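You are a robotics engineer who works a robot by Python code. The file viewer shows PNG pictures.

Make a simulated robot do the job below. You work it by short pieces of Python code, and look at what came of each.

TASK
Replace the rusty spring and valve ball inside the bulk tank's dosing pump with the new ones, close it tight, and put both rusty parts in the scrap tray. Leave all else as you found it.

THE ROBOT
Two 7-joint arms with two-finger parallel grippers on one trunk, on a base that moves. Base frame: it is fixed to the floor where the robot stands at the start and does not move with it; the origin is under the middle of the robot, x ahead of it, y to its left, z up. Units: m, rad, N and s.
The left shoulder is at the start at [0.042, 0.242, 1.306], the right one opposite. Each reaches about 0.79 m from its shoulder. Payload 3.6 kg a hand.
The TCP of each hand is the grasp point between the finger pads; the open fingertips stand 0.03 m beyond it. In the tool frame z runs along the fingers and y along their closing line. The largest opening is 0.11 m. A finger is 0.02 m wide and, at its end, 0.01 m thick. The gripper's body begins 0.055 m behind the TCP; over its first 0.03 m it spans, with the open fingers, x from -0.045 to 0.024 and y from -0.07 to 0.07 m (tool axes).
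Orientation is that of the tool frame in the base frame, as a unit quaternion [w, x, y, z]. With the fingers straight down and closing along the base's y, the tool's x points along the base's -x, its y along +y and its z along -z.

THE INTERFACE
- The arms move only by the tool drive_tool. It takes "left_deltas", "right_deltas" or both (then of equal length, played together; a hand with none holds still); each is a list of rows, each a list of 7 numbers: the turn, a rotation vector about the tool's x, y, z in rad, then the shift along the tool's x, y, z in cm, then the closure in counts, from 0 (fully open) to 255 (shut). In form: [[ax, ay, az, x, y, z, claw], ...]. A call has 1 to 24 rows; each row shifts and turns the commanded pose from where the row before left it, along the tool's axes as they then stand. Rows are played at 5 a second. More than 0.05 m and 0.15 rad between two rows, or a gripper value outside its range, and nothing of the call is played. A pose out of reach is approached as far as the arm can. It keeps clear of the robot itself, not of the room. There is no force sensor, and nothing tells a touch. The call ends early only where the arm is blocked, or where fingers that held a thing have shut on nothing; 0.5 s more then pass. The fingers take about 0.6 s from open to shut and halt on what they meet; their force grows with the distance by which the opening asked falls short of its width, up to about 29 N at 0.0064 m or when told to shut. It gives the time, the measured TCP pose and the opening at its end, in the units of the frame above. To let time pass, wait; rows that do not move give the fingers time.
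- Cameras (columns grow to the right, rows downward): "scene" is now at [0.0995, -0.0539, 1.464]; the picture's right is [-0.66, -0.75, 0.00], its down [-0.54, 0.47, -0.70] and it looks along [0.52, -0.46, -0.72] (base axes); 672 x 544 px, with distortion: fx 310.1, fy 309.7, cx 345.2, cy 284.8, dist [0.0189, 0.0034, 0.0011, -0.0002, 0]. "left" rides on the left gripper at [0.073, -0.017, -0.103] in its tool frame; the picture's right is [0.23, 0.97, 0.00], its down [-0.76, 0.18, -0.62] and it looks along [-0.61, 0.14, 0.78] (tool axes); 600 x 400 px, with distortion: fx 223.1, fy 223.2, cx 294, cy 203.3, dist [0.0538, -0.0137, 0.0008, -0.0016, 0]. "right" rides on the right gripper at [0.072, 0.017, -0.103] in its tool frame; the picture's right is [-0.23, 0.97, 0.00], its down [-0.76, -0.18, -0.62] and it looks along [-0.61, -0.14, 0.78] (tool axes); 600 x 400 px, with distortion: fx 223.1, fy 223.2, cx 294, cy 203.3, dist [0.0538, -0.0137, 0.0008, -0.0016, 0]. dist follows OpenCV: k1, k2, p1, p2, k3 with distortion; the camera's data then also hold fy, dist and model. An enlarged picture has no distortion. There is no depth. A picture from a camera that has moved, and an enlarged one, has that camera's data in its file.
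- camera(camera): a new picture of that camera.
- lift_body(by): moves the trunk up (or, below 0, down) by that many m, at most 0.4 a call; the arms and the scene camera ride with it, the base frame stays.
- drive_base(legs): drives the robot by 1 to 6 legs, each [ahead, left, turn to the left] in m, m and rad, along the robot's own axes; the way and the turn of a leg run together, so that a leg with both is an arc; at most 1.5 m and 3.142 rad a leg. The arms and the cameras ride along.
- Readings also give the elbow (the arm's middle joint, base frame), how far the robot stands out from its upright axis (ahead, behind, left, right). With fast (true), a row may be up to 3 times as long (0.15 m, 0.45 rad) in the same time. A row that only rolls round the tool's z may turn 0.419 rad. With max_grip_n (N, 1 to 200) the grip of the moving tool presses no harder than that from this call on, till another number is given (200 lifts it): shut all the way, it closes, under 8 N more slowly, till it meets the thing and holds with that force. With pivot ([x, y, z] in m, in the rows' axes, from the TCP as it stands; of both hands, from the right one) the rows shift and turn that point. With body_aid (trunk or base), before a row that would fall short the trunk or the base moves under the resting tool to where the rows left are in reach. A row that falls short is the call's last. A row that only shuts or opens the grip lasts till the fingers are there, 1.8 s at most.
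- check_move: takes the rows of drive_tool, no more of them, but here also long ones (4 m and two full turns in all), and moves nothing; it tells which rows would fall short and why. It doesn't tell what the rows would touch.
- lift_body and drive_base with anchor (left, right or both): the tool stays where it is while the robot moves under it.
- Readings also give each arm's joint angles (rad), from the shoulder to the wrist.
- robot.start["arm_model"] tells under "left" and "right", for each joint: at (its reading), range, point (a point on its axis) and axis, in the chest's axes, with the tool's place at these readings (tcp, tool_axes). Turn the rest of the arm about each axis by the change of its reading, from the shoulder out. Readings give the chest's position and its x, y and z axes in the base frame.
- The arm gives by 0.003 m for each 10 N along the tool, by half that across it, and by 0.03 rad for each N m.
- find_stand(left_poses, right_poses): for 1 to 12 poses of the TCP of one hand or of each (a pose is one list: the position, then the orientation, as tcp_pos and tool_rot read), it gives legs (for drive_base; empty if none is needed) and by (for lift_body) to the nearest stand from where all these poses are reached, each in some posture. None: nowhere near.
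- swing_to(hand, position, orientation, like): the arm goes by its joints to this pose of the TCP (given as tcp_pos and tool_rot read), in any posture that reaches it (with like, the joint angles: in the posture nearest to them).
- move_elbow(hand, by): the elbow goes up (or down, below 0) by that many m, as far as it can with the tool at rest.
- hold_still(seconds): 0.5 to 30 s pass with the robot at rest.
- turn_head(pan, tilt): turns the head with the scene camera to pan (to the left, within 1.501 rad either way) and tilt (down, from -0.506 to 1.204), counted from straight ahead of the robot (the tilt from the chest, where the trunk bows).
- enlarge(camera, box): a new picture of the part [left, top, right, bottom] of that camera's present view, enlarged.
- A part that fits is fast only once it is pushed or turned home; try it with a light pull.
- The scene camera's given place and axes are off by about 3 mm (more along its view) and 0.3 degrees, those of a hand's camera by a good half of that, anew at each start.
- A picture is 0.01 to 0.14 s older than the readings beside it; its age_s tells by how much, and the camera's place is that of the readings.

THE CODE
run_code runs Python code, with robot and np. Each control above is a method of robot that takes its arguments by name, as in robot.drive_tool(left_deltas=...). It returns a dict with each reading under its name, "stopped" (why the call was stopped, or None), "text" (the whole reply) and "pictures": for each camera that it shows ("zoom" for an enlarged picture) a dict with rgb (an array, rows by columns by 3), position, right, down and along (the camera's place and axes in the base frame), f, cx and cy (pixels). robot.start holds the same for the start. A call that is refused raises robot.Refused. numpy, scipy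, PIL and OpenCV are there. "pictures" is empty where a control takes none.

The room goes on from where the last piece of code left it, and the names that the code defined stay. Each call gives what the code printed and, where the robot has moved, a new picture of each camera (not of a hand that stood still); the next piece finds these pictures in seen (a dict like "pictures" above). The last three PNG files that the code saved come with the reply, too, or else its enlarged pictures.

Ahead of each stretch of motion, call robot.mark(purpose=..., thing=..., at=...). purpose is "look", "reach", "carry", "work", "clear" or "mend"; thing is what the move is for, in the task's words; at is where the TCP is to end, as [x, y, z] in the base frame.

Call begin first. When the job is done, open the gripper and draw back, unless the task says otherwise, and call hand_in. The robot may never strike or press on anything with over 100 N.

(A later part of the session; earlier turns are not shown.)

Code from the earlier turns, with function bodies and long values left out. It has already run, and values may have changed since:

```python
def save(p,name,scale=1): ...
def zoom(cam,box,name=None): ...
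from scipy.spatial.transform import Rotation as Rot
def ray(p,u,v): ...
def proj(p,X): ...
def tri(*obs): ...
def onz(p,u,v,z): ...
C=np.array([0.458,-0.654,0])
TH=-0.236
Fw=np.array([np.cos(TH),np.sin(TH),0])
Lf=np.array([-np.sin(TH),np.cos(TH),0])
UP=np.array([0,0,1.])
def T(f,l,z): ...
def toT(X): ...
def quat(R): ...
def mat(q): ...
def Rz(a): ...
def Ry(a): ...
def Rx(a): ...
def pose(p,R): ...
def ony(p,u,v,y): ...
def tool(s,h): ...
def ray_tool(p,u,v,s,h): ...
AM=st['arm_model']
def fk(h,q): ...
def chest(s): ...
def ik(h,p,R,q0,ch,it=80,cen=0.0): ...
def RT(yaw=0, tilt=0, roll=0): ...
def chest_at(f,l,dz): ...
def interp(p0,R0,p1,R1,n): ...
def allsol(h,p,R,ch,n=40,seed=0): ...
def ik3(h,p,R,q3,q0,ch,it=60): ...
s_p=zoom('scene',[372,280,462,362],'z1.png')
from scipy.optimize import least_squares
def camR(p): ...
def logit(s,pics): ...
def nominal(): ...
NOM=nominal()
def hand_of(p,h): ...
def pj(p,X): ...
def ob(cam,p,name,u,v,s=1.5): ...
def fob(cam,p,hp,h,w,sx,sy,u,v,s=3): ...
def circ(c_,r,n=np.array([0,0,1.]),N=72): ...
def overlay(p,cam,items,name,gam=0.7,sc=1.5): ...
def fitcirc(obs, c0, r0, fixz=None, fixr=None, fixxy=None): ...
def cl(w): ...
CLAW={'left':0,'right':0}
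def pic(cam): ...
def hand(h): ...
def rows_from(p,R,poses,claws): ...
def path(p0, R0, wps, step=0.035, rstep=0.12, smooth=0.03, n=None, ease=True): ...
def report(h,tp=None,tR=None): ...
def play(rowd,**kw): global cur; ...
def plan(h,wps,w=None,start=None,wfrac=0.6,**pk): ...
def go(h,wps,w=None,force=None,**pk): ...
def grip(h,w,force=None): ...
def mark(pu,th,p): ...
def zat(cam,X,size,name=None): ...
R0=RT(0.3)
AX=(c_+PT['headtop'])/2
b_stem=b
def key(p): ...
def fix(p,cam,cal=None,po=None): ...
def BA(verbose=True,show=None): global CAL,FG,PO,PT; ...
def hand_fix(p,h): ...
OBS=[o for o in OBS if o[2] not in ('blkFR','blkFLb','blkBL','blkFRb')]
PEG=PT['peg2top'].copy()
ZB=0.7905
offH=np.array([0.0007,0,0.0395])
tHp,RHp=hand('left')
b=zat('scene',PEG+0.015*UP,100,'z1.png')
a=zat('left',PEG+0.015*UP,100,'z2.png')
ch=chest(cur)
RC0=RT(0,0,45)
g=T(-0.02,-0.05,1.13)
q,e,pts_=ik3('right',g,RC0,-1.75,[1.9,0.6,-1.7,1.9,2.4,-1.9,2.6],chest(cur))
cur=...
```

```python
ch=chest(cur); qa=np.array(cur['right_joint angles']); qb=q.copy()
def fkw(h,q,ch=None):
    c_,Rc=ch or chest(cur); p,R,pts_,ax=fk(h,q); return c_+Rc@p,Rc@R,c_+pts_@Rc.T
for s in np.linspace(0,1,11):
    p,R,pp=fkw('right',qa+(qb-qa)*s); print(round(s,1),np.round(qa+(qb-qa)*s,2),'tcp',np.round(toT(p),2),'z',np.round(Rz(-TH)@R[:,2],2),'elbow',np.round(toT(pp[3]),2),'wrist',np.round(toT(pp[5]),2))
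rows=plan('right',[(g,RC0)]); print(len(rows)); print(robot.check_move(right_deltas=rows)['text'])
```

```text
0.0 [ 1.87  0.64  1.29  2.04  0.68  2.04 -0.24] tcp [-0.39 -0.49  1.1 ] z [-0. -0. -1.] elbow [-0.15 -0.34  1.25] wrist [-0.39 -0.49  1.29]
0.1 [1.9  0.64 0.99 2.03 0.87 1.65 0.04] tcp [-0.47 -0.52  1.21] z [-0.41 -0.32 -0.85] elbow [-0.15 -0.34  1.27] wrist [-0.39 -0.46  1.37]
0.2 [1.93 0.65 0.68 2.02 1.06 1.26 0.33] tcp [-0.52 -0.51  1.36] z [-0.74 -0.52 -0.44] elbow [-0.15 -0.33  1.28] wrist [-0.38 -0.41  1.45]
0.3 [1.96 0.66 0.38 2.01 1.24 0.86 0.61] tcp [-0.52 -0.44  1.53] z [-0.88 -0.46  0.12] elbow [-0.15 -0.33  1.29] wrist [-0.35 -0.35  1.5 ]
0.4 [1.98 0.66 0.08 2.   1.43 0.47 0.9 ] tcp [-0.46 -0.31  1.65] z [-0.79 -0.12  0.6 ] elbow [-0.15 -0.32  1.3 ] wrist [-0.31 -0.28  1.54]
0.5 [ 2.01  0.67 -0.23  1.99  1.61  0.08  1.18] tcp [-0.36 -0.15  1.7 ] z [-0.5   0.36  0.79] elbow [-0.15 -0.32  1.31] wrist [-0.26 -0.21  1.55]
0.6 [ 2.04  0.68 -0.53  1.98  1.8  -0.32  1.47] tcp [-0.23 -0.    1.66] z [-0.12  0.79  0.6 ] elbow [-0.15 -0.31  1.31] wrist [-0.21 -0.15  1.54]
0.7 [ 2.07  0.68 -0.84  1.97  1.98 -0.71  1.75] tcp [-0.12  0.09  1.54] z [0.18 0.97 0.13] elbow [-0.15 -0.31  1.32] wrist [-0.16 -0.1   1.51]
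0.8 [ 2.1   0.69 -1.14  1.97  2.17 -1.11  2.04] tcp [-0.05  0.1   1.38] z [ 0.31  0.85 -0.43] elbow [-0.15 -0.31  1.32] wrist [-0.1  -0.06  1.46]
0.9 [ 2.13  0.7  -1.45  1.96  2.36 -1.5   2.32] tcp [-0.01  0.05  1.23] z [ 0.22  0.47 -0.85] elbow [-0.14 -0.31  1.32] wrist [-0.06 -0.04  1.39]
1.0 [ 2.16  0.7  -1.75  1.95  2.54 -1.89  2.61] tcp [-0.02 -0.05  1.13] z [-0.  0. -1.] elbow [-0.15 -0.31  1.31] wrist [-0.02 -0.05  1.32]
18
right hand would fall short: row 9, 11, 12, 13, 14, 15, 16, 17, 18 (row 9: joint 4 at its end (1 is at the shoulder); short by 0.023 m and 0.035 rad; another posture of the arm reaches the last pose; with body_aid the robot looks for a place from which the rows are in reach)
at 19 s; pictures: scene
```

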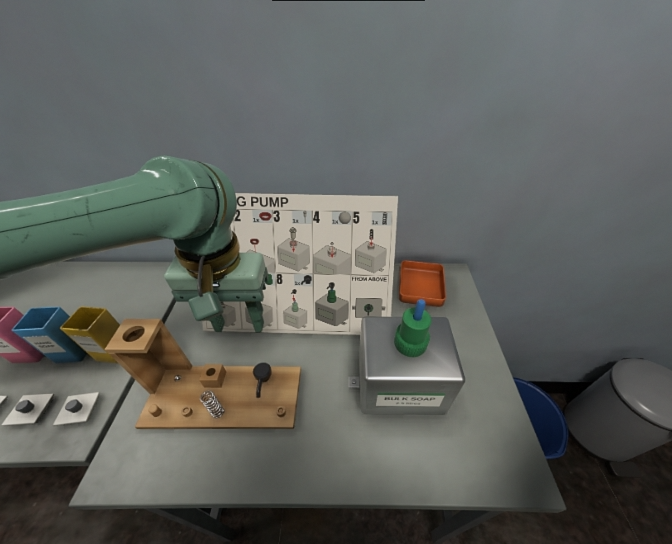

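```python
from scipy.optimize import minimize
def fkb(h,Q,ch):
    m=AM[h]; N=len(Q); R=np.tile(np.eye(3),(N,1,1)); t=np.zeros((N,3)); pts=[]
    for i in range(7):
        a=np.array(m['axis'][i]); a/=np.linalg.norm(a); p=np.array(m['point'][i]); pts.append(R@p+t)
        Ri=Rot.from_rotvec(np.outer(Q[:,i]-m['at'][i],a)).as_matrix()
        t=np.einsum('nij,nj->ni',R,p-Ri@p)+t; R=R@Ri
    pts.append(R@np.array(m['tcp'])+t); X=np.stack(pts,1)@ch[1].T+ch[0]
    return (X-C)@np.array([Fw,Lf,UP]).T
rg=np.array(AM['right']['range'])
def cost(x,nv,det=False):
    qs=[qa]+list(x.reshape(nv,7))+[qb]; tot=0; pen=0; s=np.linspace(0,1,13)[:,None]
    Xa=fkb('right',np.concatenate([qs[i]+(qs[i+1]-qs[i])*s for i in range(nv+1)]),ch).reshape(nv+1,13,8,3)
    for i in range(nv+1):
        X=Xa[i]; P_=X[:,7]
        tot+=np.linalg.norm(np.diff(P_,axis=0),axis=1).sum()+0.06*np.linalg.norm(qs[i+1]-qs[i])
        d=P_[-1]-P_[0]; u=np.clip((P_-P_[0])@d/(d@d+1e-9),0,1); dev=np.linalg.norm(P_-P_[0]-u[:,None]*d,axis=1)
        pen+=(np.maximum(0,dev-0.15)**2).sum()+(np.maximum(0,min(P_[0,2],P_[-1,2])-0.025-P_[:,2])**2).sum()
        for j in (5,7):
            pen+=(np.maximum(0,0.36-np.linalg.norm(X[:,j,:2]-[-0.40,0.11],axis=1))**2).sum()
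            pen+=(np.maximum(0,0.95-X[:,j,2])**2).sum()+(np.maximum(0,X[:,j,0]-0.15)**2).sum()+(np.maximum(0,-0.98-X[:,j,1])**2).sum()+(np.maximum(0,X[:,j,1]-0.0)**2).sum()
            pen+=(np.maximum(0,np.minimum(1.12-X[:,j,2],X[:,j,1]+0.25))**2).sum()
        pen+=(np.maximum(0,X[:,3,1]+0.22)**2).sum()
        if det:
            print(np.round(qs[i+1],2),'dev',dev.max())
            for k in range(0,13,2): print('  ',np.round(X[k,7],2),np.round(X[k,5],2),np.round(X[k,3],2))
    return tot+300*pen
import time
best={}
rng=np.random.default_rng(1)
for nv in (1,2):
    t0=time.time(); rs=[]
    while time.time()-t0<12:
        x0=np.concatenate([qa+(qb-qa)*(i+1)/(nv+1)+rng.normal(0,0.6,7)+[-0.5,0.3,0,-0.7,0,0,0] for i in range(nv)])
        bd=[(lo+0.15,hi-0.15) for lo,hi in rg]*nv
        o=minimize(cost,np.clip(x0,*np.array(bd).T),args=(nv,),bounds=bd,method='L-BFGS-B',options={'maxiter':60}); rs.append((o.fun,o.x))
    rs.sort(key=lambda a:a[0]); print(nv,[round(r[0],2) for r in rs]); best[nv]=rs[0][1]; cost(rs[0][1],nv,True)
```

```text
1 [np.float64(2.25), np.float64(2.25), np.float64(2.26), np.float64(2.26), np.float64(2.35), np.float64(3.82), np.float64(3.82), np.float64(3.82), np.float64(3.82), np.float64(3.82), np.float64(3.82), np.float64(3.82), np.float64(3.82), np.float64(3.82), np.float64(3.82), np.float64(3.82), np.float64(3.82), np.float64(3.82), np.float64(3.82), np.float64(3.82), np.float64(3.82), np.float64(3.82), np.float64(3.82), np.float64(3.82), np.float64(3.82), np.float64(3.82), np.float64(3.82), np.float64(3.82), np.float64(3.82), np.float64(3.82), np.float64(3.82), np.float64(3.82), np.float64(3.82), np.float64(3.82), np.float64(3.82), np.float64(3.82), np.float64(3.82), np.float64(3.82), np.float64(3.82), np.float64(3.82), np.float64(3.82), np.float64(3.82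), np.float64(3.82), np.float64(3.82), np.float64(3.82), np.float64(3.82), np.float64(3.82), np.float64(3.82), np.float64(3.82), np.float64(3.82), np.float64(3.82), np.float64(3.82), np.float64(3.82), np.float64(3.83), np.float64(3.86), np.float64(4.58), np.float64(4.6), np.float64(8.0), np.float64(8.6), np.float64(10.59), np.float64(12.37)]
[-0.53  0.6   2.42  2.02  2.71 -2.6   1.28] dev 0.15486054924318177
   [-0.39 -0.49  1.1 ] [-0.39 -0.49  1.29] [-0.15 -0.34  1.25]
   [-0.51 -0.52  1.1 ] [-0.38 -0.5   1.23] [-0.15 -0.34  1.15]
   [-0.57 -0.57  1.2 ] [-0.4  -0.5   1.18] [-0.19 -0.34  1.06]
   [-0.53 -0.58  1.3 ] [-0.45 -0.49  1.16] [-0.26 -0.33  1.  ]
   [-0.44 -0.55  1.33] [-0.51 -0.47  1.17] [-0.36 -0.33  0.96]
   [-0.39 -0.51  1.27] [-0.57 -0.45  1.21] [-0.46 -0.33  0.97]
   [-0.44 -0.5   1.21] [-0.59 -0.42  1.29] [-0.55 -0.32  1.02]
[ 2.16  0.7  -1.75  1.95  2.54 -1.89  2.61] dev 0.15502804104144993
   [-0.44 -0.5   1.21] [-0.59 -0.42  1.29] [-0.55 -0.32  1.02]
   [-0.25 -0.47  1.14] [-0.42 -0.5   1.21] [-0.43 -0.34  0.97]
   [-0.09 -0.34  1.17] [-0.22 -0.47  1.22] [-0.31 -0.34  0.98]
   [-0.02 -0.18  1.23] [-0.08 -0.34  1.3 ] [-0.2  -0.33  1.03]
   [-0.03 -0.04  1.24] [-0.04 -0.19  1.36] [-0.14 -0.32  1.12]
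   [-0.04  0.01  1.19] [-0.03 -0.07  1.36] [-0.12 -0.31  1.22]
   [-0.02 -0.05  1.13] [-0.02 -0.05  1.32] [-0.15 -0.31  1.31]
2 [np.float64(1.55), np.float64(1.55), np.float64(1.55), np.float64(1.56), np.float64(1.56), np.float64(1.56), np.float64(1.56), np.float64(1.56), np.float64(1.56), np.float64(1.56), np.float64(1.56), np.float64(1.56), np.float64(1.56), np.float64(1.57), np.float64(1.71)]
[-0.58  0.21  0.82  2.36  0.63  1.74  0.6 ] dev 0.06509766157814062
   [-0.39 -0.49  1.1 ] [-0.39 -0.49  1.29] [-0.15 -0.34  1.25]
   [-0.43 -0.48  1.13] [-0.34 -0.47  1.3 ] [-0.13 -0.32  1.16]
   [-0.43 -0.47  1.17] [-0.28 -0.45  1.28] [-0.16 -0.3   1.06]
   [-0.42 -0.46  1.2 ] [-0.23 -0.42  1.23] [-0.23 -0.28  0.97]
   [-0.39 -0.45  1.21] [-0.22 -0.4   1.16] [-0.33 -0.26  0.92]
   [-0.37 -0.43  1.21] [-0.25 -0.37  1.08] [-0.45 -0.24  0.92]
   [-0.36 -0.41  1.19] [-0.3  -0.34  1.03] [-0.56 -0.22  0.96]
[ 0.44  1.36 -0.01  2.36  1.73 -0.79  1.66] dev 0.13272009987551633
   [-0.36 -0.41  1.19] [-0.3  -0.34  1.03] [-0.56 -0.22  0.96]
   [-0.24 -0.41  1.23] [-0.24 -0.33  1.06] [-0.5  -0.27  0.95]
   [-0.13 -0.36  1.27] [-0.19 -0.31  1.1 ] [-0.45 -0.32  0.96]
   [-0.05 -0.27  1.3 ] [-0.16 -0.29  1.14] [-0.39 -0.36  0.99]
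   [-0.01 -0.19  1.29] [-0.14 -0.27  1.18] [-0.36 -0.4   1.04]
   [ 0.01 -0.13  1.25] [-0.13 -0.26  1.22] [-0.33 -0.42  1.09]
   [ 0.   -0.13  1.19] [-0.13 -0.26  1.25] [-0.33 -0.44  1.15]
[ 2.16  0.7  -1.75  1.95  2.54 -1.89  2.61] dev 0.03812708852834014
   [ 0.   -0.13  1.19] [-0.13 -0.26  1.25] [-0.33 -0.44  1.15]
   [ 0.01 -0.11  1.17] [-0.1  -0.24  1.25] [-0.3  -0.43  1.13]
   [ 0.   -0.07  1.15] [-0.07 -0.21  1.25] [-0.25 -0.41  1.13]
   [-0.01 -0.03  1.14] [-0.05 -0.17  1.26] [-0.21 -0.39  1.15]
   [-0.02 -0.01  1.12] [-0.03 -0.12  1.28] [-0.17 -0.36  1.19]
   [-0.03 -0.02  1.12] [-0.03 -0.08  1.3 ] [-0.15 -0.34  1.25]
   [-0.02 -0.05  1.13] [-0.02 -0.05  1.32] [-0.15 -0.31  1.31]
at 19 s; pictures: none, as the robot has not moved
```

```python
qv=best[1]; pv,Rv,_=fkw('right',qv)
mark('reach','pump collar',AX+0.987*UP)
try:
    cur=robot.swing_to(hand='right',position=[float(x) for x in pv],orientation=quat(Rv),like=[float(x) for x in qv]); report('right',pv,Rv)
    if not cur['stopped'] and np.abs(np.array(cur['right_joint angles'])-qv).max()<0.25:
        cur=robot.swing_to(hand='right',position=[float(x) for x in g],orientation=quat(RC0),like=[float(x) for x in qb]); report('right',g,RC0)
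except robot.Refused as ex: print('refused',ex)
print(cur['time'])
```

```text
right tcp [-0.4415 -0.4961  1.2129] read [-0.4416 -0.4959  1.2118] w 0.1099 q [2.96, 0.78, 0.686, 2.021, -0.286, -2.882, -0.717] elbow [-0.33 -0.36  1.41] stopped None
   err mm [-0.1  0.1  0.8] rot [ 0.0027 -0.006  -0.0021] chest z 1.2064
24.9
at 25 s; pictures: scene, right
```

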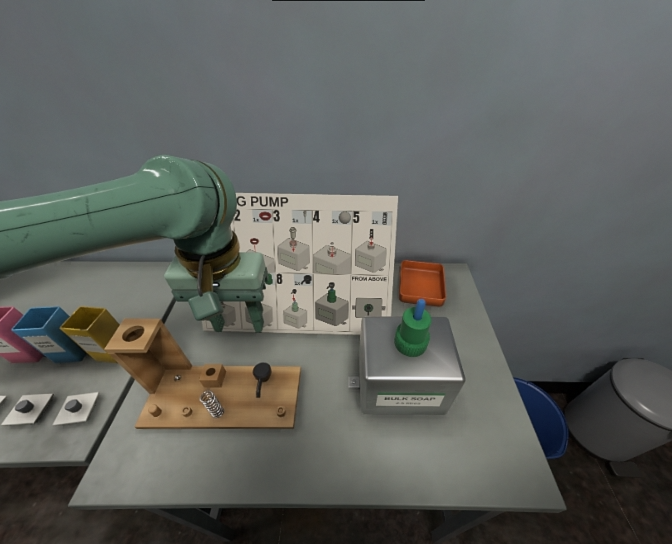

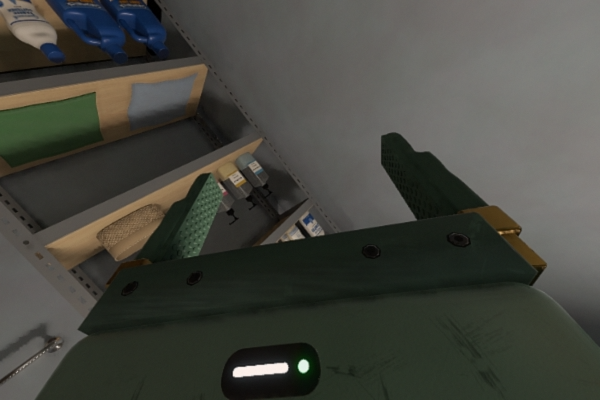

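```python
ch=chest(cur); qa=np.array(cur['right_joint angles'])
def show(qs,n=8):
    for a_,b_ in zip(qs[:-1],qs[1:]):
        for s in np.linspace(0,1,n+1):
            q_=a_+(b_-a_)*s; p,R,pp=fkw('right',q_); print(round(s,2),np.round(q_,2),'tcp',np.round(toT(p),2),'z',np.round(Rz(-TH)@R[:,2],2),'elbow',np.round(toT(pp[3]),2),'wrist',np.round(toT(pp[5]),2))
show([qa,qb])
h0=hand('right')
def chk(h,poses,start=None):
    p0,R0_=start or hand(h)
    try: return robot.check_move(**{h+'_deltas':rows_from(p0,R0_,poses,[CLAW[h]]*len(poses))})['text']
    except robot.Refused as ex: return 'REFUSED '+str(ex)
print(chk('right',interp(*h0,g,RC0,20),h0))
print(chk('right',[fkw('right',qa+(qb-qa)*s)[:2] for s in np.linspace(0,1,21)[1:]],h0))
pm=T(-0.25,-0.5,1.12)
for Rm in (RT(0,0,0),RT(0,0,-60),RT(0,0,-120),RT(-60,60,-90)):
    print(chk('right',interp(*h0,pm,Rm,10)+interp(pm,Rm,g,RC0,10),h0))
```

```text
0.0 [ 2.96  0.78  0.69  2.02 -0.29 -2.88 -0.72] tcp [-0.44 -0.5   1.21] z [ 0.81 -0.41 -0.42] elbow [-0.34 -0.36  1.41] wrist [-0.59 -0.42  1.29]
0.12 [ 2.86  0.77  0.38  2.01  0.07 -2.76 -0.3 ] tcp [-0.52 -0.52  1.33] z [ 0.45 -0.85 -0.28] elbow [-0.32 -0.36  1.41] wrist [-0.6  -0.36  1.39]
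0.25 [ 2.76  0.76  0.08  2.    0.42 -2.63  0.11] tcp [-0.53 -0.48  1.5 ] z [ 0.2  -0.97  0.12] elbow [-0.29 -0.35  1.41] wrist [-0.57 -0.3   1.48]
0.38 [ 2.66  0.75 -0.23  1.99  0.77 -2.51  0.53] tcp [-0.45 -0.38  1.65] z [ 0.26 -0.8   0.54] elbow [-0.27 -0.34  1.41] wrist [-0.5  -0.23  1.54]
0.5 [ 2.56  0.74 -0.53  1.99  1.13 -2.39  0.95] tcp [-0.29 -0.26  1.7 ] z [ 0.59 -0.48  0.65] elbow [-0.24 -0.33  1.4 ] wrist [-0.4  -0.17  1.58]
0.62 [ 2.46  0.73 -0.84  1.98  1.48 -2.26  1.36] tcp [-0.11 -0.15  1.64] z [ 0.92 -0.18  0.34] elbow [-0.21 -0.32  1.39] wrist [-0.29 -0.11  1.57]
0.75 [ 2.36  0.72 -1.14  1.97  1.83 -2.14  1.78] tcp [ 0.01 -0.07  1.48] z [ 0.97 -0.01 -0.24] elbow [-0.19 -0.32  1.37] wrist [-0.18 -0.07  1.52]
0.88 [ 2.26  0.71 -1.45  1.96  2.19 -2.02  2.19] tcp [ 0.03 -0.05  1.28] z [ 0.62  0.01 -0.79] elbow [-0.16 -0.31  1.34] wrist [-0.08 -0.05  1.43]
1.0 [ 2.16  0.7  -1.75  1.95  2.54 -1.89  2.61] tcp [-0.02 -0.05  1.13] z [-0. -0. -1.] elbow [-0.15 -0.31  1.31] wrist [-0.02 -0.05  1.32]
right hand would fall short: row 5, 6, 7, 8, 9, 10, 11, 12, 13, 14, 15, 16, 17, 18, 19, 20 (row 5: joint 4 at its end (1 is at the shoulder); short by 0.005 m and 0.0 rad; another posture of the arm reaches the last pose; with body_aid the robot looks for a place from which the rows are in reach)
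right hand would fall short: row 15, 16, 17, 18, 19, 20 (row 15: joint 2, 6 at its end (1 is at the shoulder); short by 0.073 m and 0.244 rad; another posture of the arm reaches the last pose; with body_aid the robot looks for a place from which the rows are in reach)
right hand would fall short: row 16, 17, 18, 19, 20 (row 16: joint 2, 6 at its end (1 is at the shoulder); short by 0.052 m and 0.07 rad; another posture of the arm reaches the last pose; with body_aid the robot looks for a place from which the rows are in reach)
right hand would fall short: row 16, 17, 18, 19, 20 (row 16: joint 2, 6 at its end (1 is at the shoulder); short by 0.051 m and 0.175 rad; another posture of the arm reaches the last pose; with body_aid the robot looks for a place from which the rows are in reach)
right hand would fall short: row 10, 16, 17, 18, 19, 20 (row 10: joint 6, 7 at its end (1 is at the shoulder); short by 0.006 m and 0.087 rad; another posture of the arm reaches the last pose; with body_aid the robot looks for a place from which the rows are in reach)
right hand would fall short: row 9, 10, 11, 12, 13, 14, 15, 16, 17, 18, 19, 20 (row 9: joint 4 at its end (1 is at the shoulder); short by 0.016 m and 0.14 rad; another posture of the arm reaches the last pose; with body_aid the robot looks for a place from which the rows are in reach)
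at 25 s; pictures: scene
```

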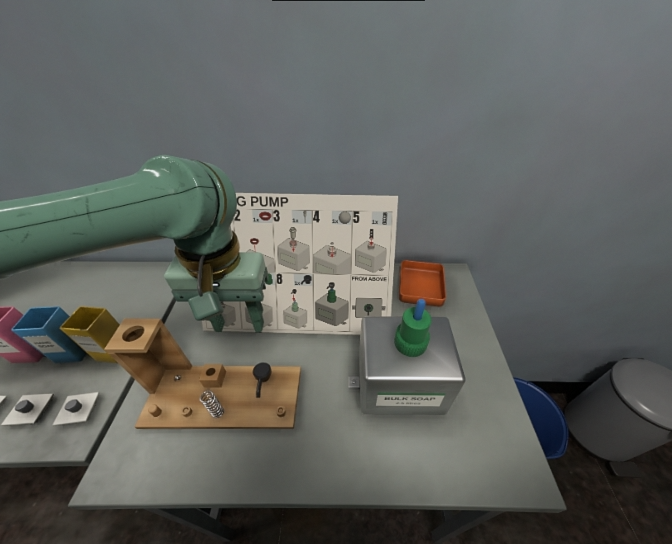

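```python
qo=np.array([1.873,0.637,1.293,2.035,0.684,2.044,-0.243])
def devs(a_,b_):
    s=np.linspace(0,1,41)[:,None]; P_=fkb('right',a_+(b_-a_)*s,ch)[:,7]; d=P_[-1]-P_[0]
    u=np.clip((P_-P_[0])@d/(d@d),0,1)
    return np.linalg.norm(P_-P_[0]-u[:,None]*d,axis=1).max(),np.linalg.norm(P_-P_[0]-s*d,axis=1).max(),P_[:,2].min()-min(P_[0,2],P_[-1,2])
print('asked',devs(qo,qv),'taken',devs(qo,qa))
def track(h,poses,q0,ch):
    c_,Rc=ch; q=np.array(q0,float); rg=np.array(AM[h]['range']); Q=[];E=[]
    for p,R in poses:
        p=Rc.T@(p-c_); R=Rc.T@R
        for k in range(4):
            pp,RR,pts,axs=fk(h,q); e=np.r_[p-pp,0.3*Rot.from_matrix(R@RR.T).as_rotvec()]
            if np.linalg.norm(e)<1e-3: break
            J=np.r_[np.cross(axs,pp-pts).T,0.3*axs.T]
            q=np.clip(q+J.T@np.linalg.solve(J@J.T+1e-5*np.eye(6),e),rg[:,0],rg[:,1])
        Q.append(q.copy());E.append(np.linalg.norm(e))
    return np.array(Q),np.array(E)
for q1_,q2_ in [([1.834,-0.15,-1.475,1.246,2.377,-2.079,2.107],[1.216,0.642,-1.449,1.768,1.707,-1.775,1.676]),([2.175,0.038,-1.454,1.19,2.857,-2.361,2.122],[1.766,-0.126,-1.517,1.299,2.283,-2.0,2.093]),([1.171,0.632,-1.461,1.752,1.642,-1.737,1.662],[1.56,0.716,-1.443,1.969,2.161,-2.018,1.916])]:
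    Q,E=track('left',interp(*fkw('left',q1_)[:2],*fkw('left',q2_)[:2],12),q1_,ch); print(Q[-1],q2_)
Q,E=track('right',[fkw('right',qa+(qb-qa)*s)[:2] for s in np.linspace(0,1,21)[1:]],qa,ch); print(np.round(np.c_[Q,E],2))
```

```text
asked (np.float64(0.15525010507163803), np.float64(0.2080889744883967), np.float64(-0.010259257060694527)) taken (np.float64(0.25185551975841974), np.float64(0.3002148582465807), np.float64(0.0))
[ 1.241   0.6441 -1.482   1.7678  1.7101 -1.7481  1.6723] [1.216, 0.642, -1.449, 1.768, 1.707, -1.775, 1.676]
[ 1.7432 -0.1271 -1.488   1.3009  2.272  -2.0359  2.1142] [1.766, -0.126, -1.517, 1.299, 2.283, -2.0, 2.093]
[ 1.563   0.7167 -1.4469  1.97    2.1603 -2.0143  1.9145] [1.56, 0.716, -1.443, 1.969, 2.161, -2.018, 1.916]
[[ 2.94  0.76  0.57  2.02 -0.24 -2.75 -0.63  0.  ]
 [ 2.91  0.72  0.46  2.01 -0.19 -2.62 -0.55  0.  ]
 [ 2.89  0.67  0.36  2.01 -0.15 -2.49 -0.48  0.  ]
 [ 2.85  0.6   0.29  2.01 -0.1  -2.38 -0.41  0.  ]
 [ 2.8   0.52  0.22  2.   -0.06 -2.27 -0.35  0.  ]
 [ 2.75  0.43  0.18  2.   -0.01 -2.19 -0.3   0.  ]
 [ 2.68  0.32  0.16  2.    0.04 -2.13 -0.25  0.  ]
 [ 2.6   0.2   0.15  1.99  0.1  -2.1  -0.21  0.  ]
 [ 2.5   0.07  0.15  1.99  0.15 -2.1  -0.17  0.  ]
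 [ 2.41 -0.07  0.18  1.98  0.18 -2.13 -0.12  0.  ]
 [ 2.3  -0.22  0.21  1.98  0.21 -2.18 -0.07  0.  ]
 [ 2.2  -0.37  0.26  1.98  0.21 -2.25 -0.01  0.  ]
 [ 2.08 -0.4   0.28  1.98  0.23 -2.38  0.13  0.05]
 [ 1.96 -0.4   0.3   1.99  0.28 -2.56  0.32  0.1 ]
 [ 1.85 -0.4   0.34  2.02  0.32 -2.77  0.54  0.15]
 [ 1.74 -0.4   0.39  2.06  0.27 -2.86  0.7   0.21]
 [ 1.65 -0.4   0.45  2.11  0.1  -2.86  0.78  0.26]
 [ 1.55 -0.4   0.49  2.17 -0.12 -2.86  0.86  0.31]
 [ 1.46 -0.4   0.54  2.21 -0.32 -2.86  0.98  0.34]
 [ 1.38 -0.4   0.63  2.24 -0.49 -2.86  1.14  0.37]]
at 25 s; pictures: none, as the robot has not moved
```

```python
def camgap(h,q):
    p,R,pts,_=fk(h,q); out=[]
    for loc in ([0.082,NOM[h][0][1]*1.1,-0.12],[0,0.065,-0.1],[0,-0.065,-0.1]):
        c_=p+R@np.array(loc); d=pts[3]-pts[5]; u=np.clip((c_-pts[5])@d/(d@d),0,1); out.append(round(float(np.linalg.norm(c_-pts[5]-u*d)),3))
    return out
print(camgap('right',qv),camgap('right',qa),camgap('right',qb))
def fkall(h,Q,ch):
    m=AM[h]; N=len(Q); R=np.tile(np.eye(3),(N,1,1)); t=np.zeros((N,3)); pts=[];axs=[]
    for i in range(7):
        a=np.array(m['axis'][i]); a/=np.linalg.norm(a); p=np.array(m['point'][i]); pts.append(R@p+t); axs.append(R@a)
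        Kx=np.array([[0,-a[2],a[1]],[a[2],0,-a[0]],[-a[1],a[0],0]]); an=(Q[:,i]-m['at'][i])[:,None,None]
        Ri=np.eye(3)+np.sin(an)*Kx+(1-np.cos(an))*(Kx@Kx)
        t=np.einsum('nij,nj->ni',R,p-Ri@p)+t; R=R@Ri
    tcp=R@np.array(m['tcp'])+t; pts=np.stack(pts,1); axs=np.stack(axs,1)
    J=np.concatenate([np.cross(axs,tcp[:,None]-pts),axs],2).transpose(0,2,1)
    n=np.stack([(-1)**i*np.linalg.det(np.delete(J,i,2)) for i in range(7)],1); w=np.linalg.norm(n,axis=1)
    X=(np.concatenate([pts,tcp[:,None]],1)@ch[1].T+ch[0]-C)@np.array([Fw,Lf,UP]).T
    return X,J,n/w[:,None],w
NS=20
def resid(XB,wn):
    B_=len(XB); Q=np.concatenate([np.tile(qa,(B_,1,1)),XB.reshape(B_,NS-1,7),np.tile(qb,(B_,1,1))],1)
    dQ=np.diff(Q,axis=1).reshape(-1,7); Qm=((Q[:,1:]+Q[:,:-1])/2).reshape(-1,7)
    X,J,n,w=fkall('right',Qm,ch); v=np.einsum('nij,nj->ni',J,dQ); P=lambda a:np.maximum(0,a)
    r=[v[:,:3],0.2*v[:,3:],0.1*dQ,wn*(n*dQ).sum(1)[:,None],20*P(0.02-w)[:,None]]
    for j in (5,7):
        r.append(5*np.stack([P(0.36-np.linalg.norm(X[:,j,:2]-[-0.40,0.11],axis=1)),P(0.92-X[:,j,2]),P(X[:,j,0]-0.15),P(-0.98-X[:,j,1]),P(X[:,j,1]-0.03),P(np.minimum(1.12-X[:,j,2],X[:,j,1]+0.25))],1))
    return np.concatenate(r,1).reshape(B_,-1)
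def jac(x,wn):
    XB=np.r_[x[None],x[None]+1e-5*np.eye(len(x))]; r=resid(XB,wn); return ((r[1:]-r[0])/1e-5).T
lo=np.tile(rg[:,0]+0.12,NS-1); hi=np.tile(rg[:,1]-0.12,NS-1); sols=[]; t0=time.time()
while time.time()-t0<25:
    s=np.linspace(0,1,NS+1)[1:-1,None]; x=(qa+(qb-qa)*s+np.sin(np.pi*s)*(rng.normal(0,0.7,7)+[-0.8,0,0,-0.5,0,0.8,0])).ravel(); x=np.clip(x,lo+1e-3,hi-1e-3)
    for wn in (0.5,3): o=least_squares(lambda x:resid(x[None],wn)[0],x,jac=lambda x:jac(x,wn),bounds=(lo,hi),max_nfev=30); x=o.x
    sols.append((o.cost,x))
sols.sort(key=lambda a:a[0]); print([round(s[0],3) for s in sols])
Q=np.r_[qa[None],sols[0][1].reshape(-1,7),qb[None]]; X,J,n,w=fkall('right',Q,ch)
print(np.round(np.c_[Q,X[:,7],w],2)); print('len',np.linalg.norm(np.diff(X[:,7],axis=0),axis=1).sum())
```

```text
[0.043, 0.107, 0.103] [0.107, 0.055, 0.111] [0.109, 0.111, 0.091]
[np.float64(0.071), np.float64(0.071), np.float64(0.071), np.float64(0.071), np.float64(0.071), np.float64(0.071), np.float64(0.071), np.float64(0.071), np.float64(0.071), np.float64(0.071), np.float64(0.071), np.float64(0.071), np.float64(0.071), np.float64(0.071), np.float64(0.071), np.float64(0.071), np.float64(0.071), np.float64(0.071), np.float64(0.088), np.float64(0.088), np.float64(0.091), np.float64(0.394), np.float64(0.545), np.float64(0.574)]
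[[ 2.96  0.78  0.69  2.02 -0.29 -2.88 -0.72 -0.44 -0.5   1.21  0.03]
 [ 2.64  0.61  0.83  2.19 -0.22 -2.74 -0.69 -0.38 -0.5   1.25  0.03]
 [ 2.37  0.43  0.9   2.3  -0.15 -2.59 -0.65 -0.32 -0.5   1.28  0.03]
 [ 2.11  0.26  0.94  2.37 -0.07 -2.39 -0.59 -0.26 -0.5   1.31  0.03]
 [ 1.84  0.13  0.94  2.39  0.02 -2.14 -0.54 -0.2  -0.5   1.32  0.03]
 [ 1.6   0.05  0.97  2.39  0.19 -1.86 -0.57 -0.15 -0.5   1.33  0.02]
 [ 1.42  0.    1.06  2.39  0.51 -1.69 -0.7  -0.11 -0.48  1.33  0.02]
 [ 1.34  0.04  1.14  2.35  0.93 -1.81 -0.77 -0.08 -0.46  1.33  0.02]
 [ 1.31  0.16  1.11  2.26  1.28 -2.1  -0.61 -0.06 -0.44  1.34  0.02]
 [ 1.27  0.32  0.95  2.15  1.54 -2.35 -0.31 -0.04 -0.42  1.35  0.02]
 [ 1.24  0.52  0.7   2.06  1.73 -2.49  0.02 -0.01 -0.39  1.37  0.02]
 [ 1.28  0.73  0.37  1.97  1.88 -2.53  0.32  0.01 -0.35  1.38  0.02]
 [ 1.46  0.9  -0.05  1.9   2.02 -2.57  0.6   0.03 -0.31  1.38  0.02]
 [ 1.72  0.96 -0.5   1.85  2.18 -2.66  0.9   0.04 -0.28  1.37  0.02]
 [ 1.99  0.95 -0.93  1.82  2.36 -2.74  1.21  0.04 -0.24  1.35  0.02]
 [ 2.22  0.89 -1.32  1.8   2.54 -2.74  1.52  0.04 -0.21  1.33  0.03]
 [ 2.36  0.8  -1.6   1.79  2.68 -2.67  1.8   0.03 -0.18  1.29  0.03]
 [ 2.39  0.73 -1.73  1.81  2.74 -2.52  2.06  0.01 -0.15  1.26  0.04]
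 [ 2.35  0.7  -1.77  1.84  2.74 -2.34  2.28 -0.   -0.11  1.22  0.04]
 [ 2.27  0.69 -1.77  1.88  2.7  -2.14  2.46 -0.01 -0.08  1.17  0.04]
 [ 2.16  0.7  -1.75  1.95  2.54 -1.89  2.61 -0.02 -0.05  1.13  0.04]]
len 0.9710060173510675
at 25 s; pictures: none, as the robot has not moved
```

```python
def gapsb(h,Q):
    m=AM[h]; N=len(Q); R=np.tile(np.eye(3),(N,1,1)); W=np.array(m['point'][5])
    for i in (5,6):
        a=np.array(m['axis'][i]); a/=np.linalg.norm(a); Kx=np.array([[0,-a[2],a[1]],[a[2],0,-a[0]],[-a[1],a[0],0]]); an=(Q[:,i]-m['at'][i])[:,None,None]
        R=R@(np.eye(3)+np.sin(an)*Kx+(1-np.cos(an))*(Kx@Kx))
    R=R@np.array(m['tool_axes']).T; d=np.array(m['point'][3])-W; out=[]
    for loc in ([0.082,NOM[h][0][1]*1.1,0.07],[0,0.065,0.09],[0,-0.065,0.09]):
        c_=R@np.array(loc); u=np.clip(c_@d/(d@d),0,1); out.append(np.linalg.norm(c_-u[:,None]*d,axis=1))
    return np.stack(out,1)
resid0=resid
def resid(XB,wn):
    G=gapsb('right',XB.reshape(-1,7)); 
    return np.c_[resid0(XB,wn),(10*np.maximum(0,[0.075,0.062,0.062]-G)).reshape(len(XB),-1)]
x_prev=sols[0][1]; sols=[]; t0=time.time()
while time.time()-t0<15:
    s=np.linspace(0,1,NS+1)[1:-1,None]; x=(qa+(qb-qa)*s+np.sin(np.pi*s)*(rng.normal(0,0.5,7)+[-0.8,0,0,-0.3,0,0.8,0])).ravel(); x=np.clip(x,lo+1e-3,hi-1e-3)
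    for wn in (0.5,3): o=least_squares(lambda x:resid(x[None],wn)[0],x,jac=lambda x:jac(x,wn),bounds=(lo,hi),max_nfev=40); x=o.x
    sols.append((o.cost,x))
sols.sort(key=lambda a:a[0]); print([round(s[0],3) for s in sols])
Q=np.r_[qa[None],sols[0][1].reshape(-1,7),qb[None]]; X,J,n,w=fkall('right',Q,ch)
print(np.round(np.c_[Q,X[:,7],X[:,3],gapsb('right',Q)[:,0]],2)); print('len',np.linalg.norm(np.diff(X[:,7],axis=0),axis=1).sum())
wps=[fkw('right',q_)[:2] for q_ in Q[1:]]
ps=path(*h0,wps,step=0.048,rstep=0.145,smooth=0); print(len(ps))
Qt,E=track('right',ps,qa,ch); print(Qt[-1],E.max())
print(chk('right',wps+[(AX+1.08*UP,RC0),(AX+0.99*UP,RC0),(AX+0.99*UP,RC0@Rz(-2.6)),(AX+0.99*UP,RC0@Rz(-5.2))],h0))
```

```text
[np.float64(0.076), np.float64(0.076), np.float64(0.076), np.float64(0.076), np.float64(0.076), np.float64(0.076), np.float64(0.076), np.float64(0.076), np.float64(0.089), np.float64(0.089), np.float64(0.089)]
[[ 2.96  0.78  0.69  2.02 -0.29 -2.88 -0.72 -0.44 -0.5   1.21 -0.34 -0.36  1.41  0.11]
 [ 2.65  0.59  0.8   2.2  -0.25 -2.74 -0.64 -0.38 -0.49  1.26 -0.25 -0.32  1.42  0.11]
 [ 2.39  0.39  0.83  2.32 -0.22 -2.59 -0.54 -0.33 -0.49  1.3  -0.17 -0.27  1.4   0.1 ]
 [ 2.12  0.21  0.81  2.38 -0.2  -2.39 -0.41 -0.27 -0.48  1.33 -0.11 -0.22  1.34  0.1 ]
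 [ 1.85  0.09  0.76  2.39 -0.17 -2.15 -0.28 -0.21 -0.47  1.35 -0.08 -0.18  1.27  0.09]
 [ 1.57  0.02  0.71  2.39 -0.11 -1.85 -0.19 -0.15 -0.46  1.37 -0.07 -0.15  1.19  0.09]
 [ 1.31  0.    0.7   2.39  0.05 -1.54 -0.19 -0.1  -0.45  1.37 -0.08 -0.15  1.11  0.1 ]
 [ 1.1   0.05  0.75  2.39  0.39 -1.34 -0.28 -0.06 -0.43  1.37 -0.11 -0.17  1.05  0.11]
 [ 0.98  0.17  0.79  2.38  0.83 -1.4  -0.31 -0.05 -0.4   1.37 -0.14 -0.2   1.02  0.1 ]
 [ 0.96  0.36  0.76  2.33  1.2  -1.63 -0.17 -0.03 -0.37  1.38 -0.15 -0.26  1.03  0.1 ]
 [ 0.99  0.57  0.63  2.26  1.46 -1.83  0.1  -0.02 -0.33  1.39 -0.17 -0.31  1.06  0.08]
 [ 1.1   0.79  0.38  2.17  1.67 -1.94  0.38 -0.01 -0.29  1.4  -0.19 -0.36  1.11  0.08]
 [ 1.34  0.95  0.02  2.11  1.84 -2.02  0.68  0.   -0.24  1.4  -0.2  -0.38  1.17  0.07]
 [ 1.64  0.97 -0.38  2.09  1.99 -2.19  1.02  0.01 -0.2   1.39 -0.19 -0.38  1.22  0.07]
 [ 1.92  0.91 -0.75  2.02  2.18 -2.41  1.32  0.02 -0.16  1.37 -0.18 -0.36  1.27  0.07]
 [ 2.16  0.82 -1.12  1.93  2.4  -2.55  1.58  0.02 -0.14  1.35 -0.18 -0.34  1.32  0.08]
 [ 2.35  0.72 -1.46  1.86  2.61 -2.57  1.86  0.01 -0.11  1.32 -0.18 -0.31  1.36  0.09]
 [ 2.44  0.63 -1.67  1.84  2.74 -2.49  2.12 -0.   -0.1   1.28 -0.18 -0.29  1.38  0.1 ]
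 [ 2.4   0.62 -1.75  1.86  2.74 -2.32  2.34 -0.01 -0.08  1.23 -0.17 -0.29  1.37  0.11]
 [ 2.31  0.64 -1.78  1.88  2.72 -2.14  2.5  -0.02 -0.07  1.18 -0.16 -0.29  1.35  0.11]
 [ 2.16  0.7  -1.75  1.95  2.54 -1.89  2.61 -0.02 -0.05  1.13 -0.15 -0.31  1.31  0.11]]
len 0.9966644554456803
37
[ 2.1347  0.7054 -1.7237  1.9491  2.5429 -1.9161  2.6274] 0.0003451129992748354
every row is in reach
at 25 s; pictures: scene
```

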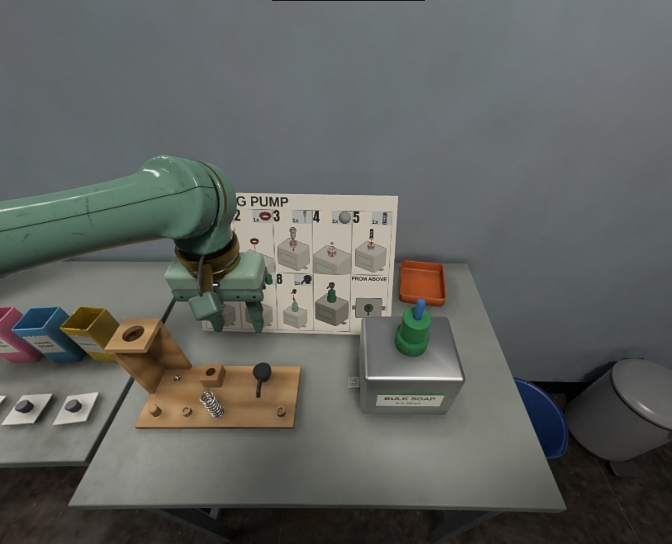

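```python
g=AX+1.085*UP
rows=plan('right',wps+[(g,RC0)],w=0.075,start=h0,step=0.047,rstep=0.143,smooth=0); print(len(rows))
mark('reach','pump collar',AX+0.987*UP)
play({'right':rows}); report('right',g,RC0)
a=zat('right',AX+1.0*UP,130,'z1.png'); b=zat('scene',AX+1.0*UP,130,'z2.png')
```

```text
39
right tcp [-0.0061 -0.001   1.0779] read [-0.0063 -0.0006  1.0785] w 0.0771 q [2.14, 0.525, -1.901, 1.881, 2.403, -1.642, 2.541] elbow [-0.12 -0.26  1.32] stopped None
   err mm [-1.5 -2.5 -7.1] rot [-0.0007  0.0047 -0.0001] chest z 1.2064
at 35 s; pictures: scene, right, z1.png, z2.png
```

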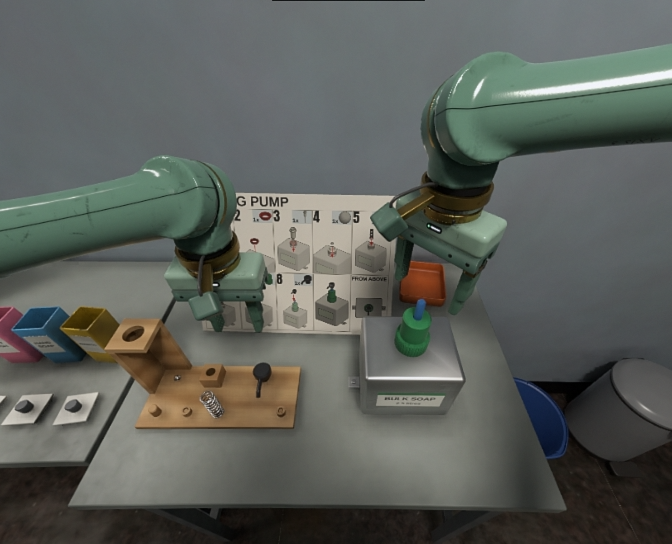

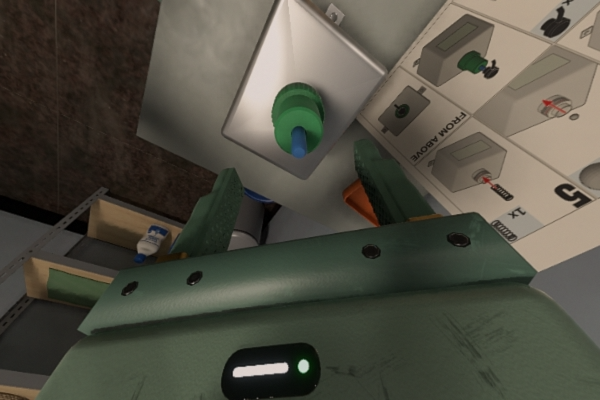

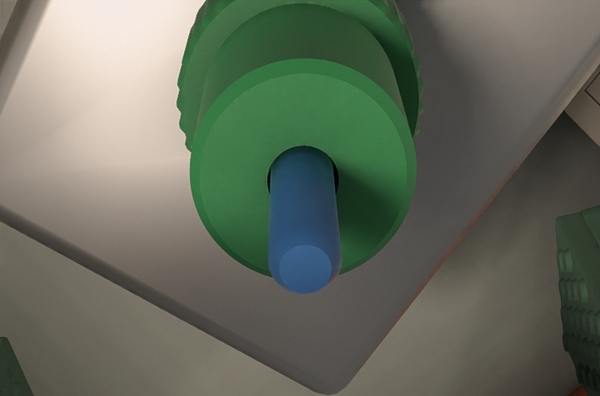

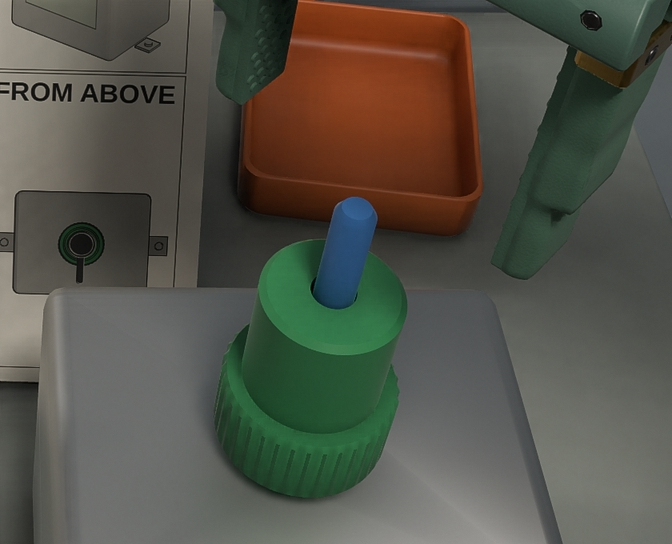

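```python
a_c0,b_c0=a,b
ob('right',a,'stemtop',306,267,1.5); ob('scene',b,'stemtop',357,206,2); ob('scene',b_stem,'stemtop',327,304,2)
ob('right',a,'collarhole',303,179,1.5); ob('scene',b,'collarhole',334,291,2); ob('scene',s_p,'collarhole',337,247,2.5); ob('scene',b_stem,'collarhole',303,400,2)
BA(show=['stemtop','collarhole','headtop'])
CC=[('right',a,[(190,175),(416,168),(303,59),(222,90),(385,90),(215,243),(390,240)]),('scene',b,[(258,288),(407,306),(340,355),(280,335),(385,345),(290,247)])]
c_,r_,e=fitcirc(CC,AX+0.989*UP,0.0213); print(toT(c_),r_,e)
AXR=(c_+PT['collarhole']+PT['stemtop'])/3; AXR[2]=0; print(toT(AXR))
RC0=RT(0,0,55)
g=AXR+0.988*UP
go('right',[(AXR+1.05*UP,RC0),(g,RC0)],w=0.06,step=0.025)
a=zat('right',AX+0.99*UP,200,'z1.png'); b=zat('scene',AX+0.97*UP,130,'z2.png')
```

```text
scene [0.0011 0.0017 0.0008 0.0009 0.0021 0.0007]
left [ 0.0002  0.0001 -0.0002  0.0012 -0.001  -0.0001]
right [-0.0008 -0.0001 -0.0001 -0.0001  0.      0.0005]
finger [0.0097 0.0007 0.0285] pose rms [0.0001 0.0001 0.0001 0.0001 0.0003 0.0001]
collarhole [-0.004   0.0015  0.9909]
headtop [-0.0047  0.0017  1.0446]
stemtop [-0.004   0.0015  1.028 ]
[(('left', 'peg1top'), [1.6, 0.2]), (('scene', 'springtop'), [1.4, 0.3])]
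[-0.0038  0.0013  0.988 ] 0.021554357923648085 0.0003951870490419874
[-0.004   0.0014  0.    ]
right tcp [-0.005   0.0036  0.9897] read [-0.003   0.0041  0.9885] w 0.0602 q [1.967, 0.492, -1.979, 1.888, 2.14, -1.471, 2.712] elbow [-0.1  -0.25  1.27] stopped None
   err mm [-1.1  2.2  1.7] rot [-0.0006  0.0015  0.0002] chest z 1.208
at 36 s; pictures: scene, right, z1.png, z2.png
```

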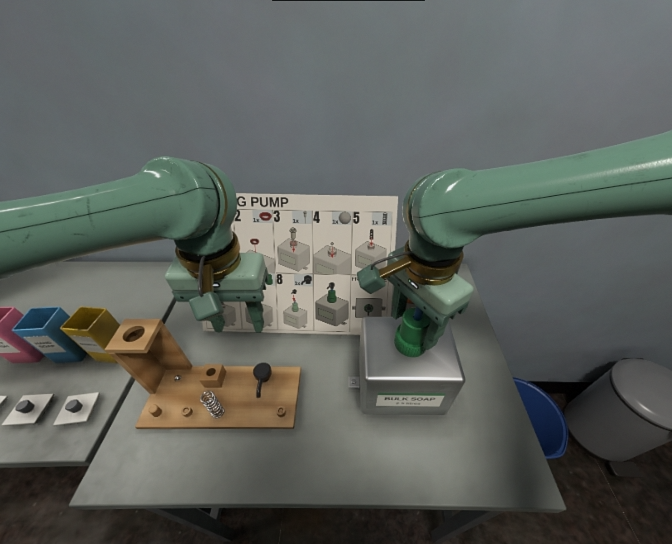

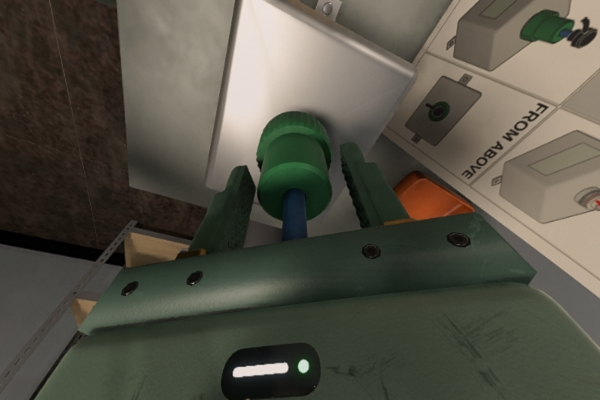

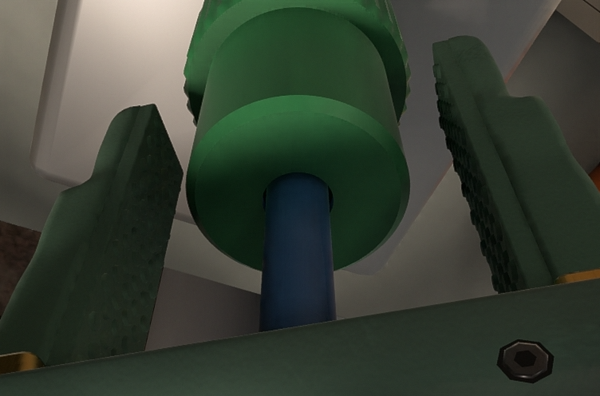

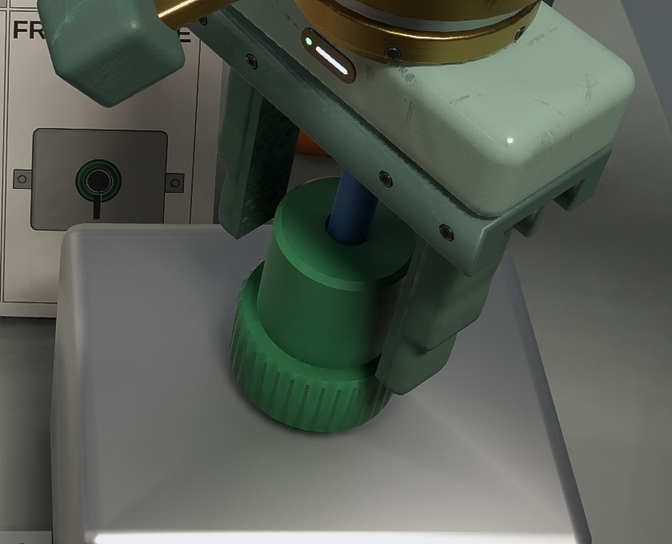

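```python
t,R=hand('right')
c_,r_,e=fitcirc([('right',a,[(186,185),(410,180),(298,95),(220,117),(380,120),(215,245),(385,243)])],AX+0.988*UP,0.0215,fixz=0.9885); print(toT(c_),r_,e,'tool',R.T@(c_-t))
d=c_-t; d[2]=-0.001; print(Rz(-TH)@d)
rows=[[0,0,0]+[float(x) for x in 100*R.T@d]+[cl(0.052)],[0,0,0,0,0,0,255]]
play({'right':rows}); report('right')
tC,RC=hand('right')
a=zat('right',AX+0.99*UP,200,'z1.png'); b=zat('scene',AX+0.95*UP,112,'z2.png'); a_c1,b_c1=a,b
```

```text
[-0.0045  0.0013  0.9885] 0.02174718525697138 0.00019258765817876372 tool [-0.0022 -0.0008  0.0012]
[ 0.0006 -0.0023 -0.001 ]
right tcp [-0.006   0.0021  0.99  ] read [-0.0044  0.0028  0.9904] w 0.0416 q [1.967, 0.497, -1.979, 1.887, 2.143, -1.471, 2.705] elbow [-0.1  -0.26  1.27] stopped None
at 37 s; pictures: scene, right, z1.png, z2.png
```

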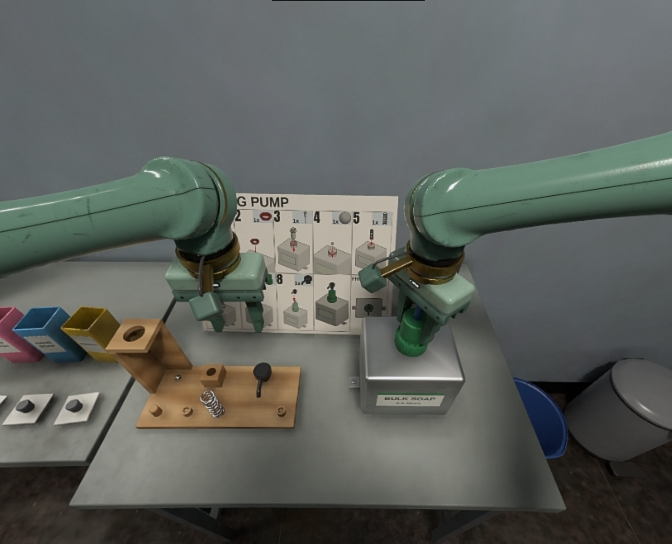

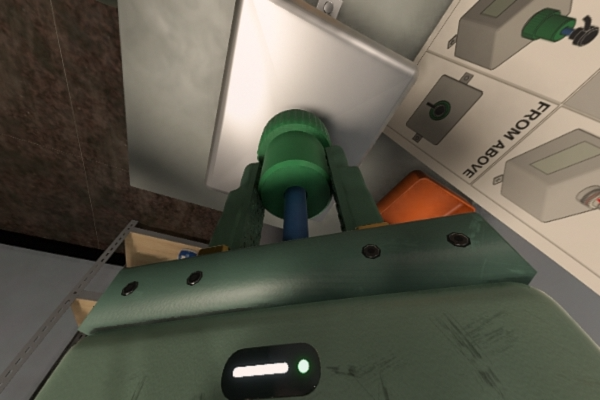

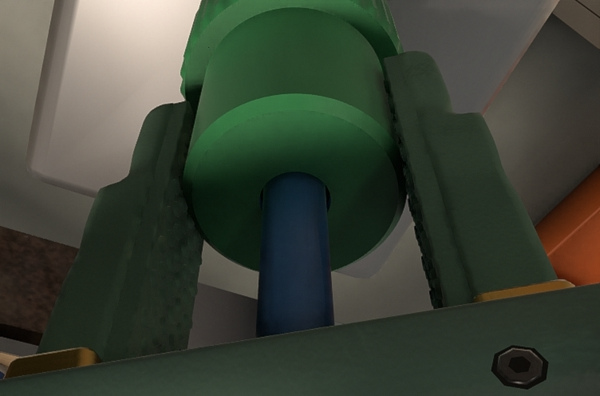

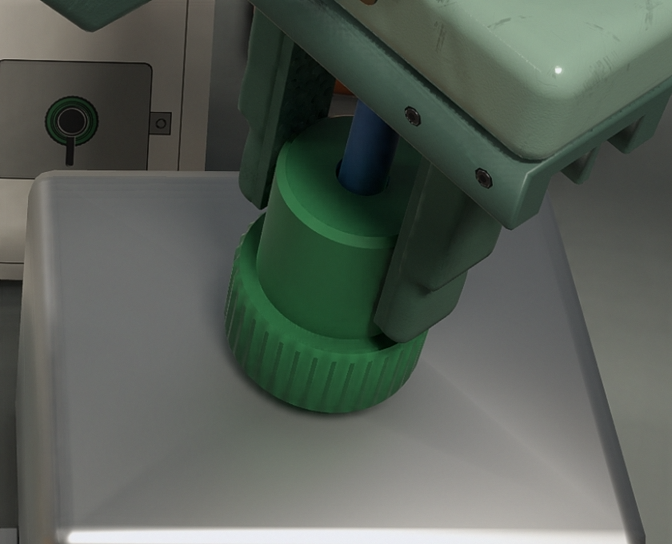

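```python
def roll(h,ang,dz,piv,n=None,claw=None):
    n=n or int(np.ceil(abs(ang)/0.145))
    rows=[]
    for i in range(n):
        Rr=Rz(ang/n); d=np.array(piv)-Rr@np.array(piv)+[0,0,-dz/n]
        rows.append([0,0,float(ang/n)]+[float(x) for x in 100*d]+[CLAW[h] if claw is None else claw])
    return rows
def yaw_of(R): return np.degrees(Rot.from_matrix(RT().T@R).as_rotvec())
mark('work','pump collar',tC+0.003*UP)
play({'right':roll('right',-2.7,0.0012,[-0.0018,0,0])}); report('right'); t,R=hand('right'); print(yaw_of(RC),yaw_of(R))
a=zoom('right',[195,120,395,253],'z1.png'); b=zat('scene',AX+0.95*UP,112,'z2.png')
```

```text
right tcp [-0.0058  0.001   0.9918] read [-0.0039  0.0014  0.9905] w 0.0416 q [1.627, 0.565, -1.557, 1.894, 2.114, -1.899, 0.201] elbow [-0.1  -0.27  1.19] stopped None
[ 0.2048  0.1236 55.0181] [ -0.1202   0.0424 -99.639 ]
at 41 s; pictures: scene, right, z1.png, z2.png
```

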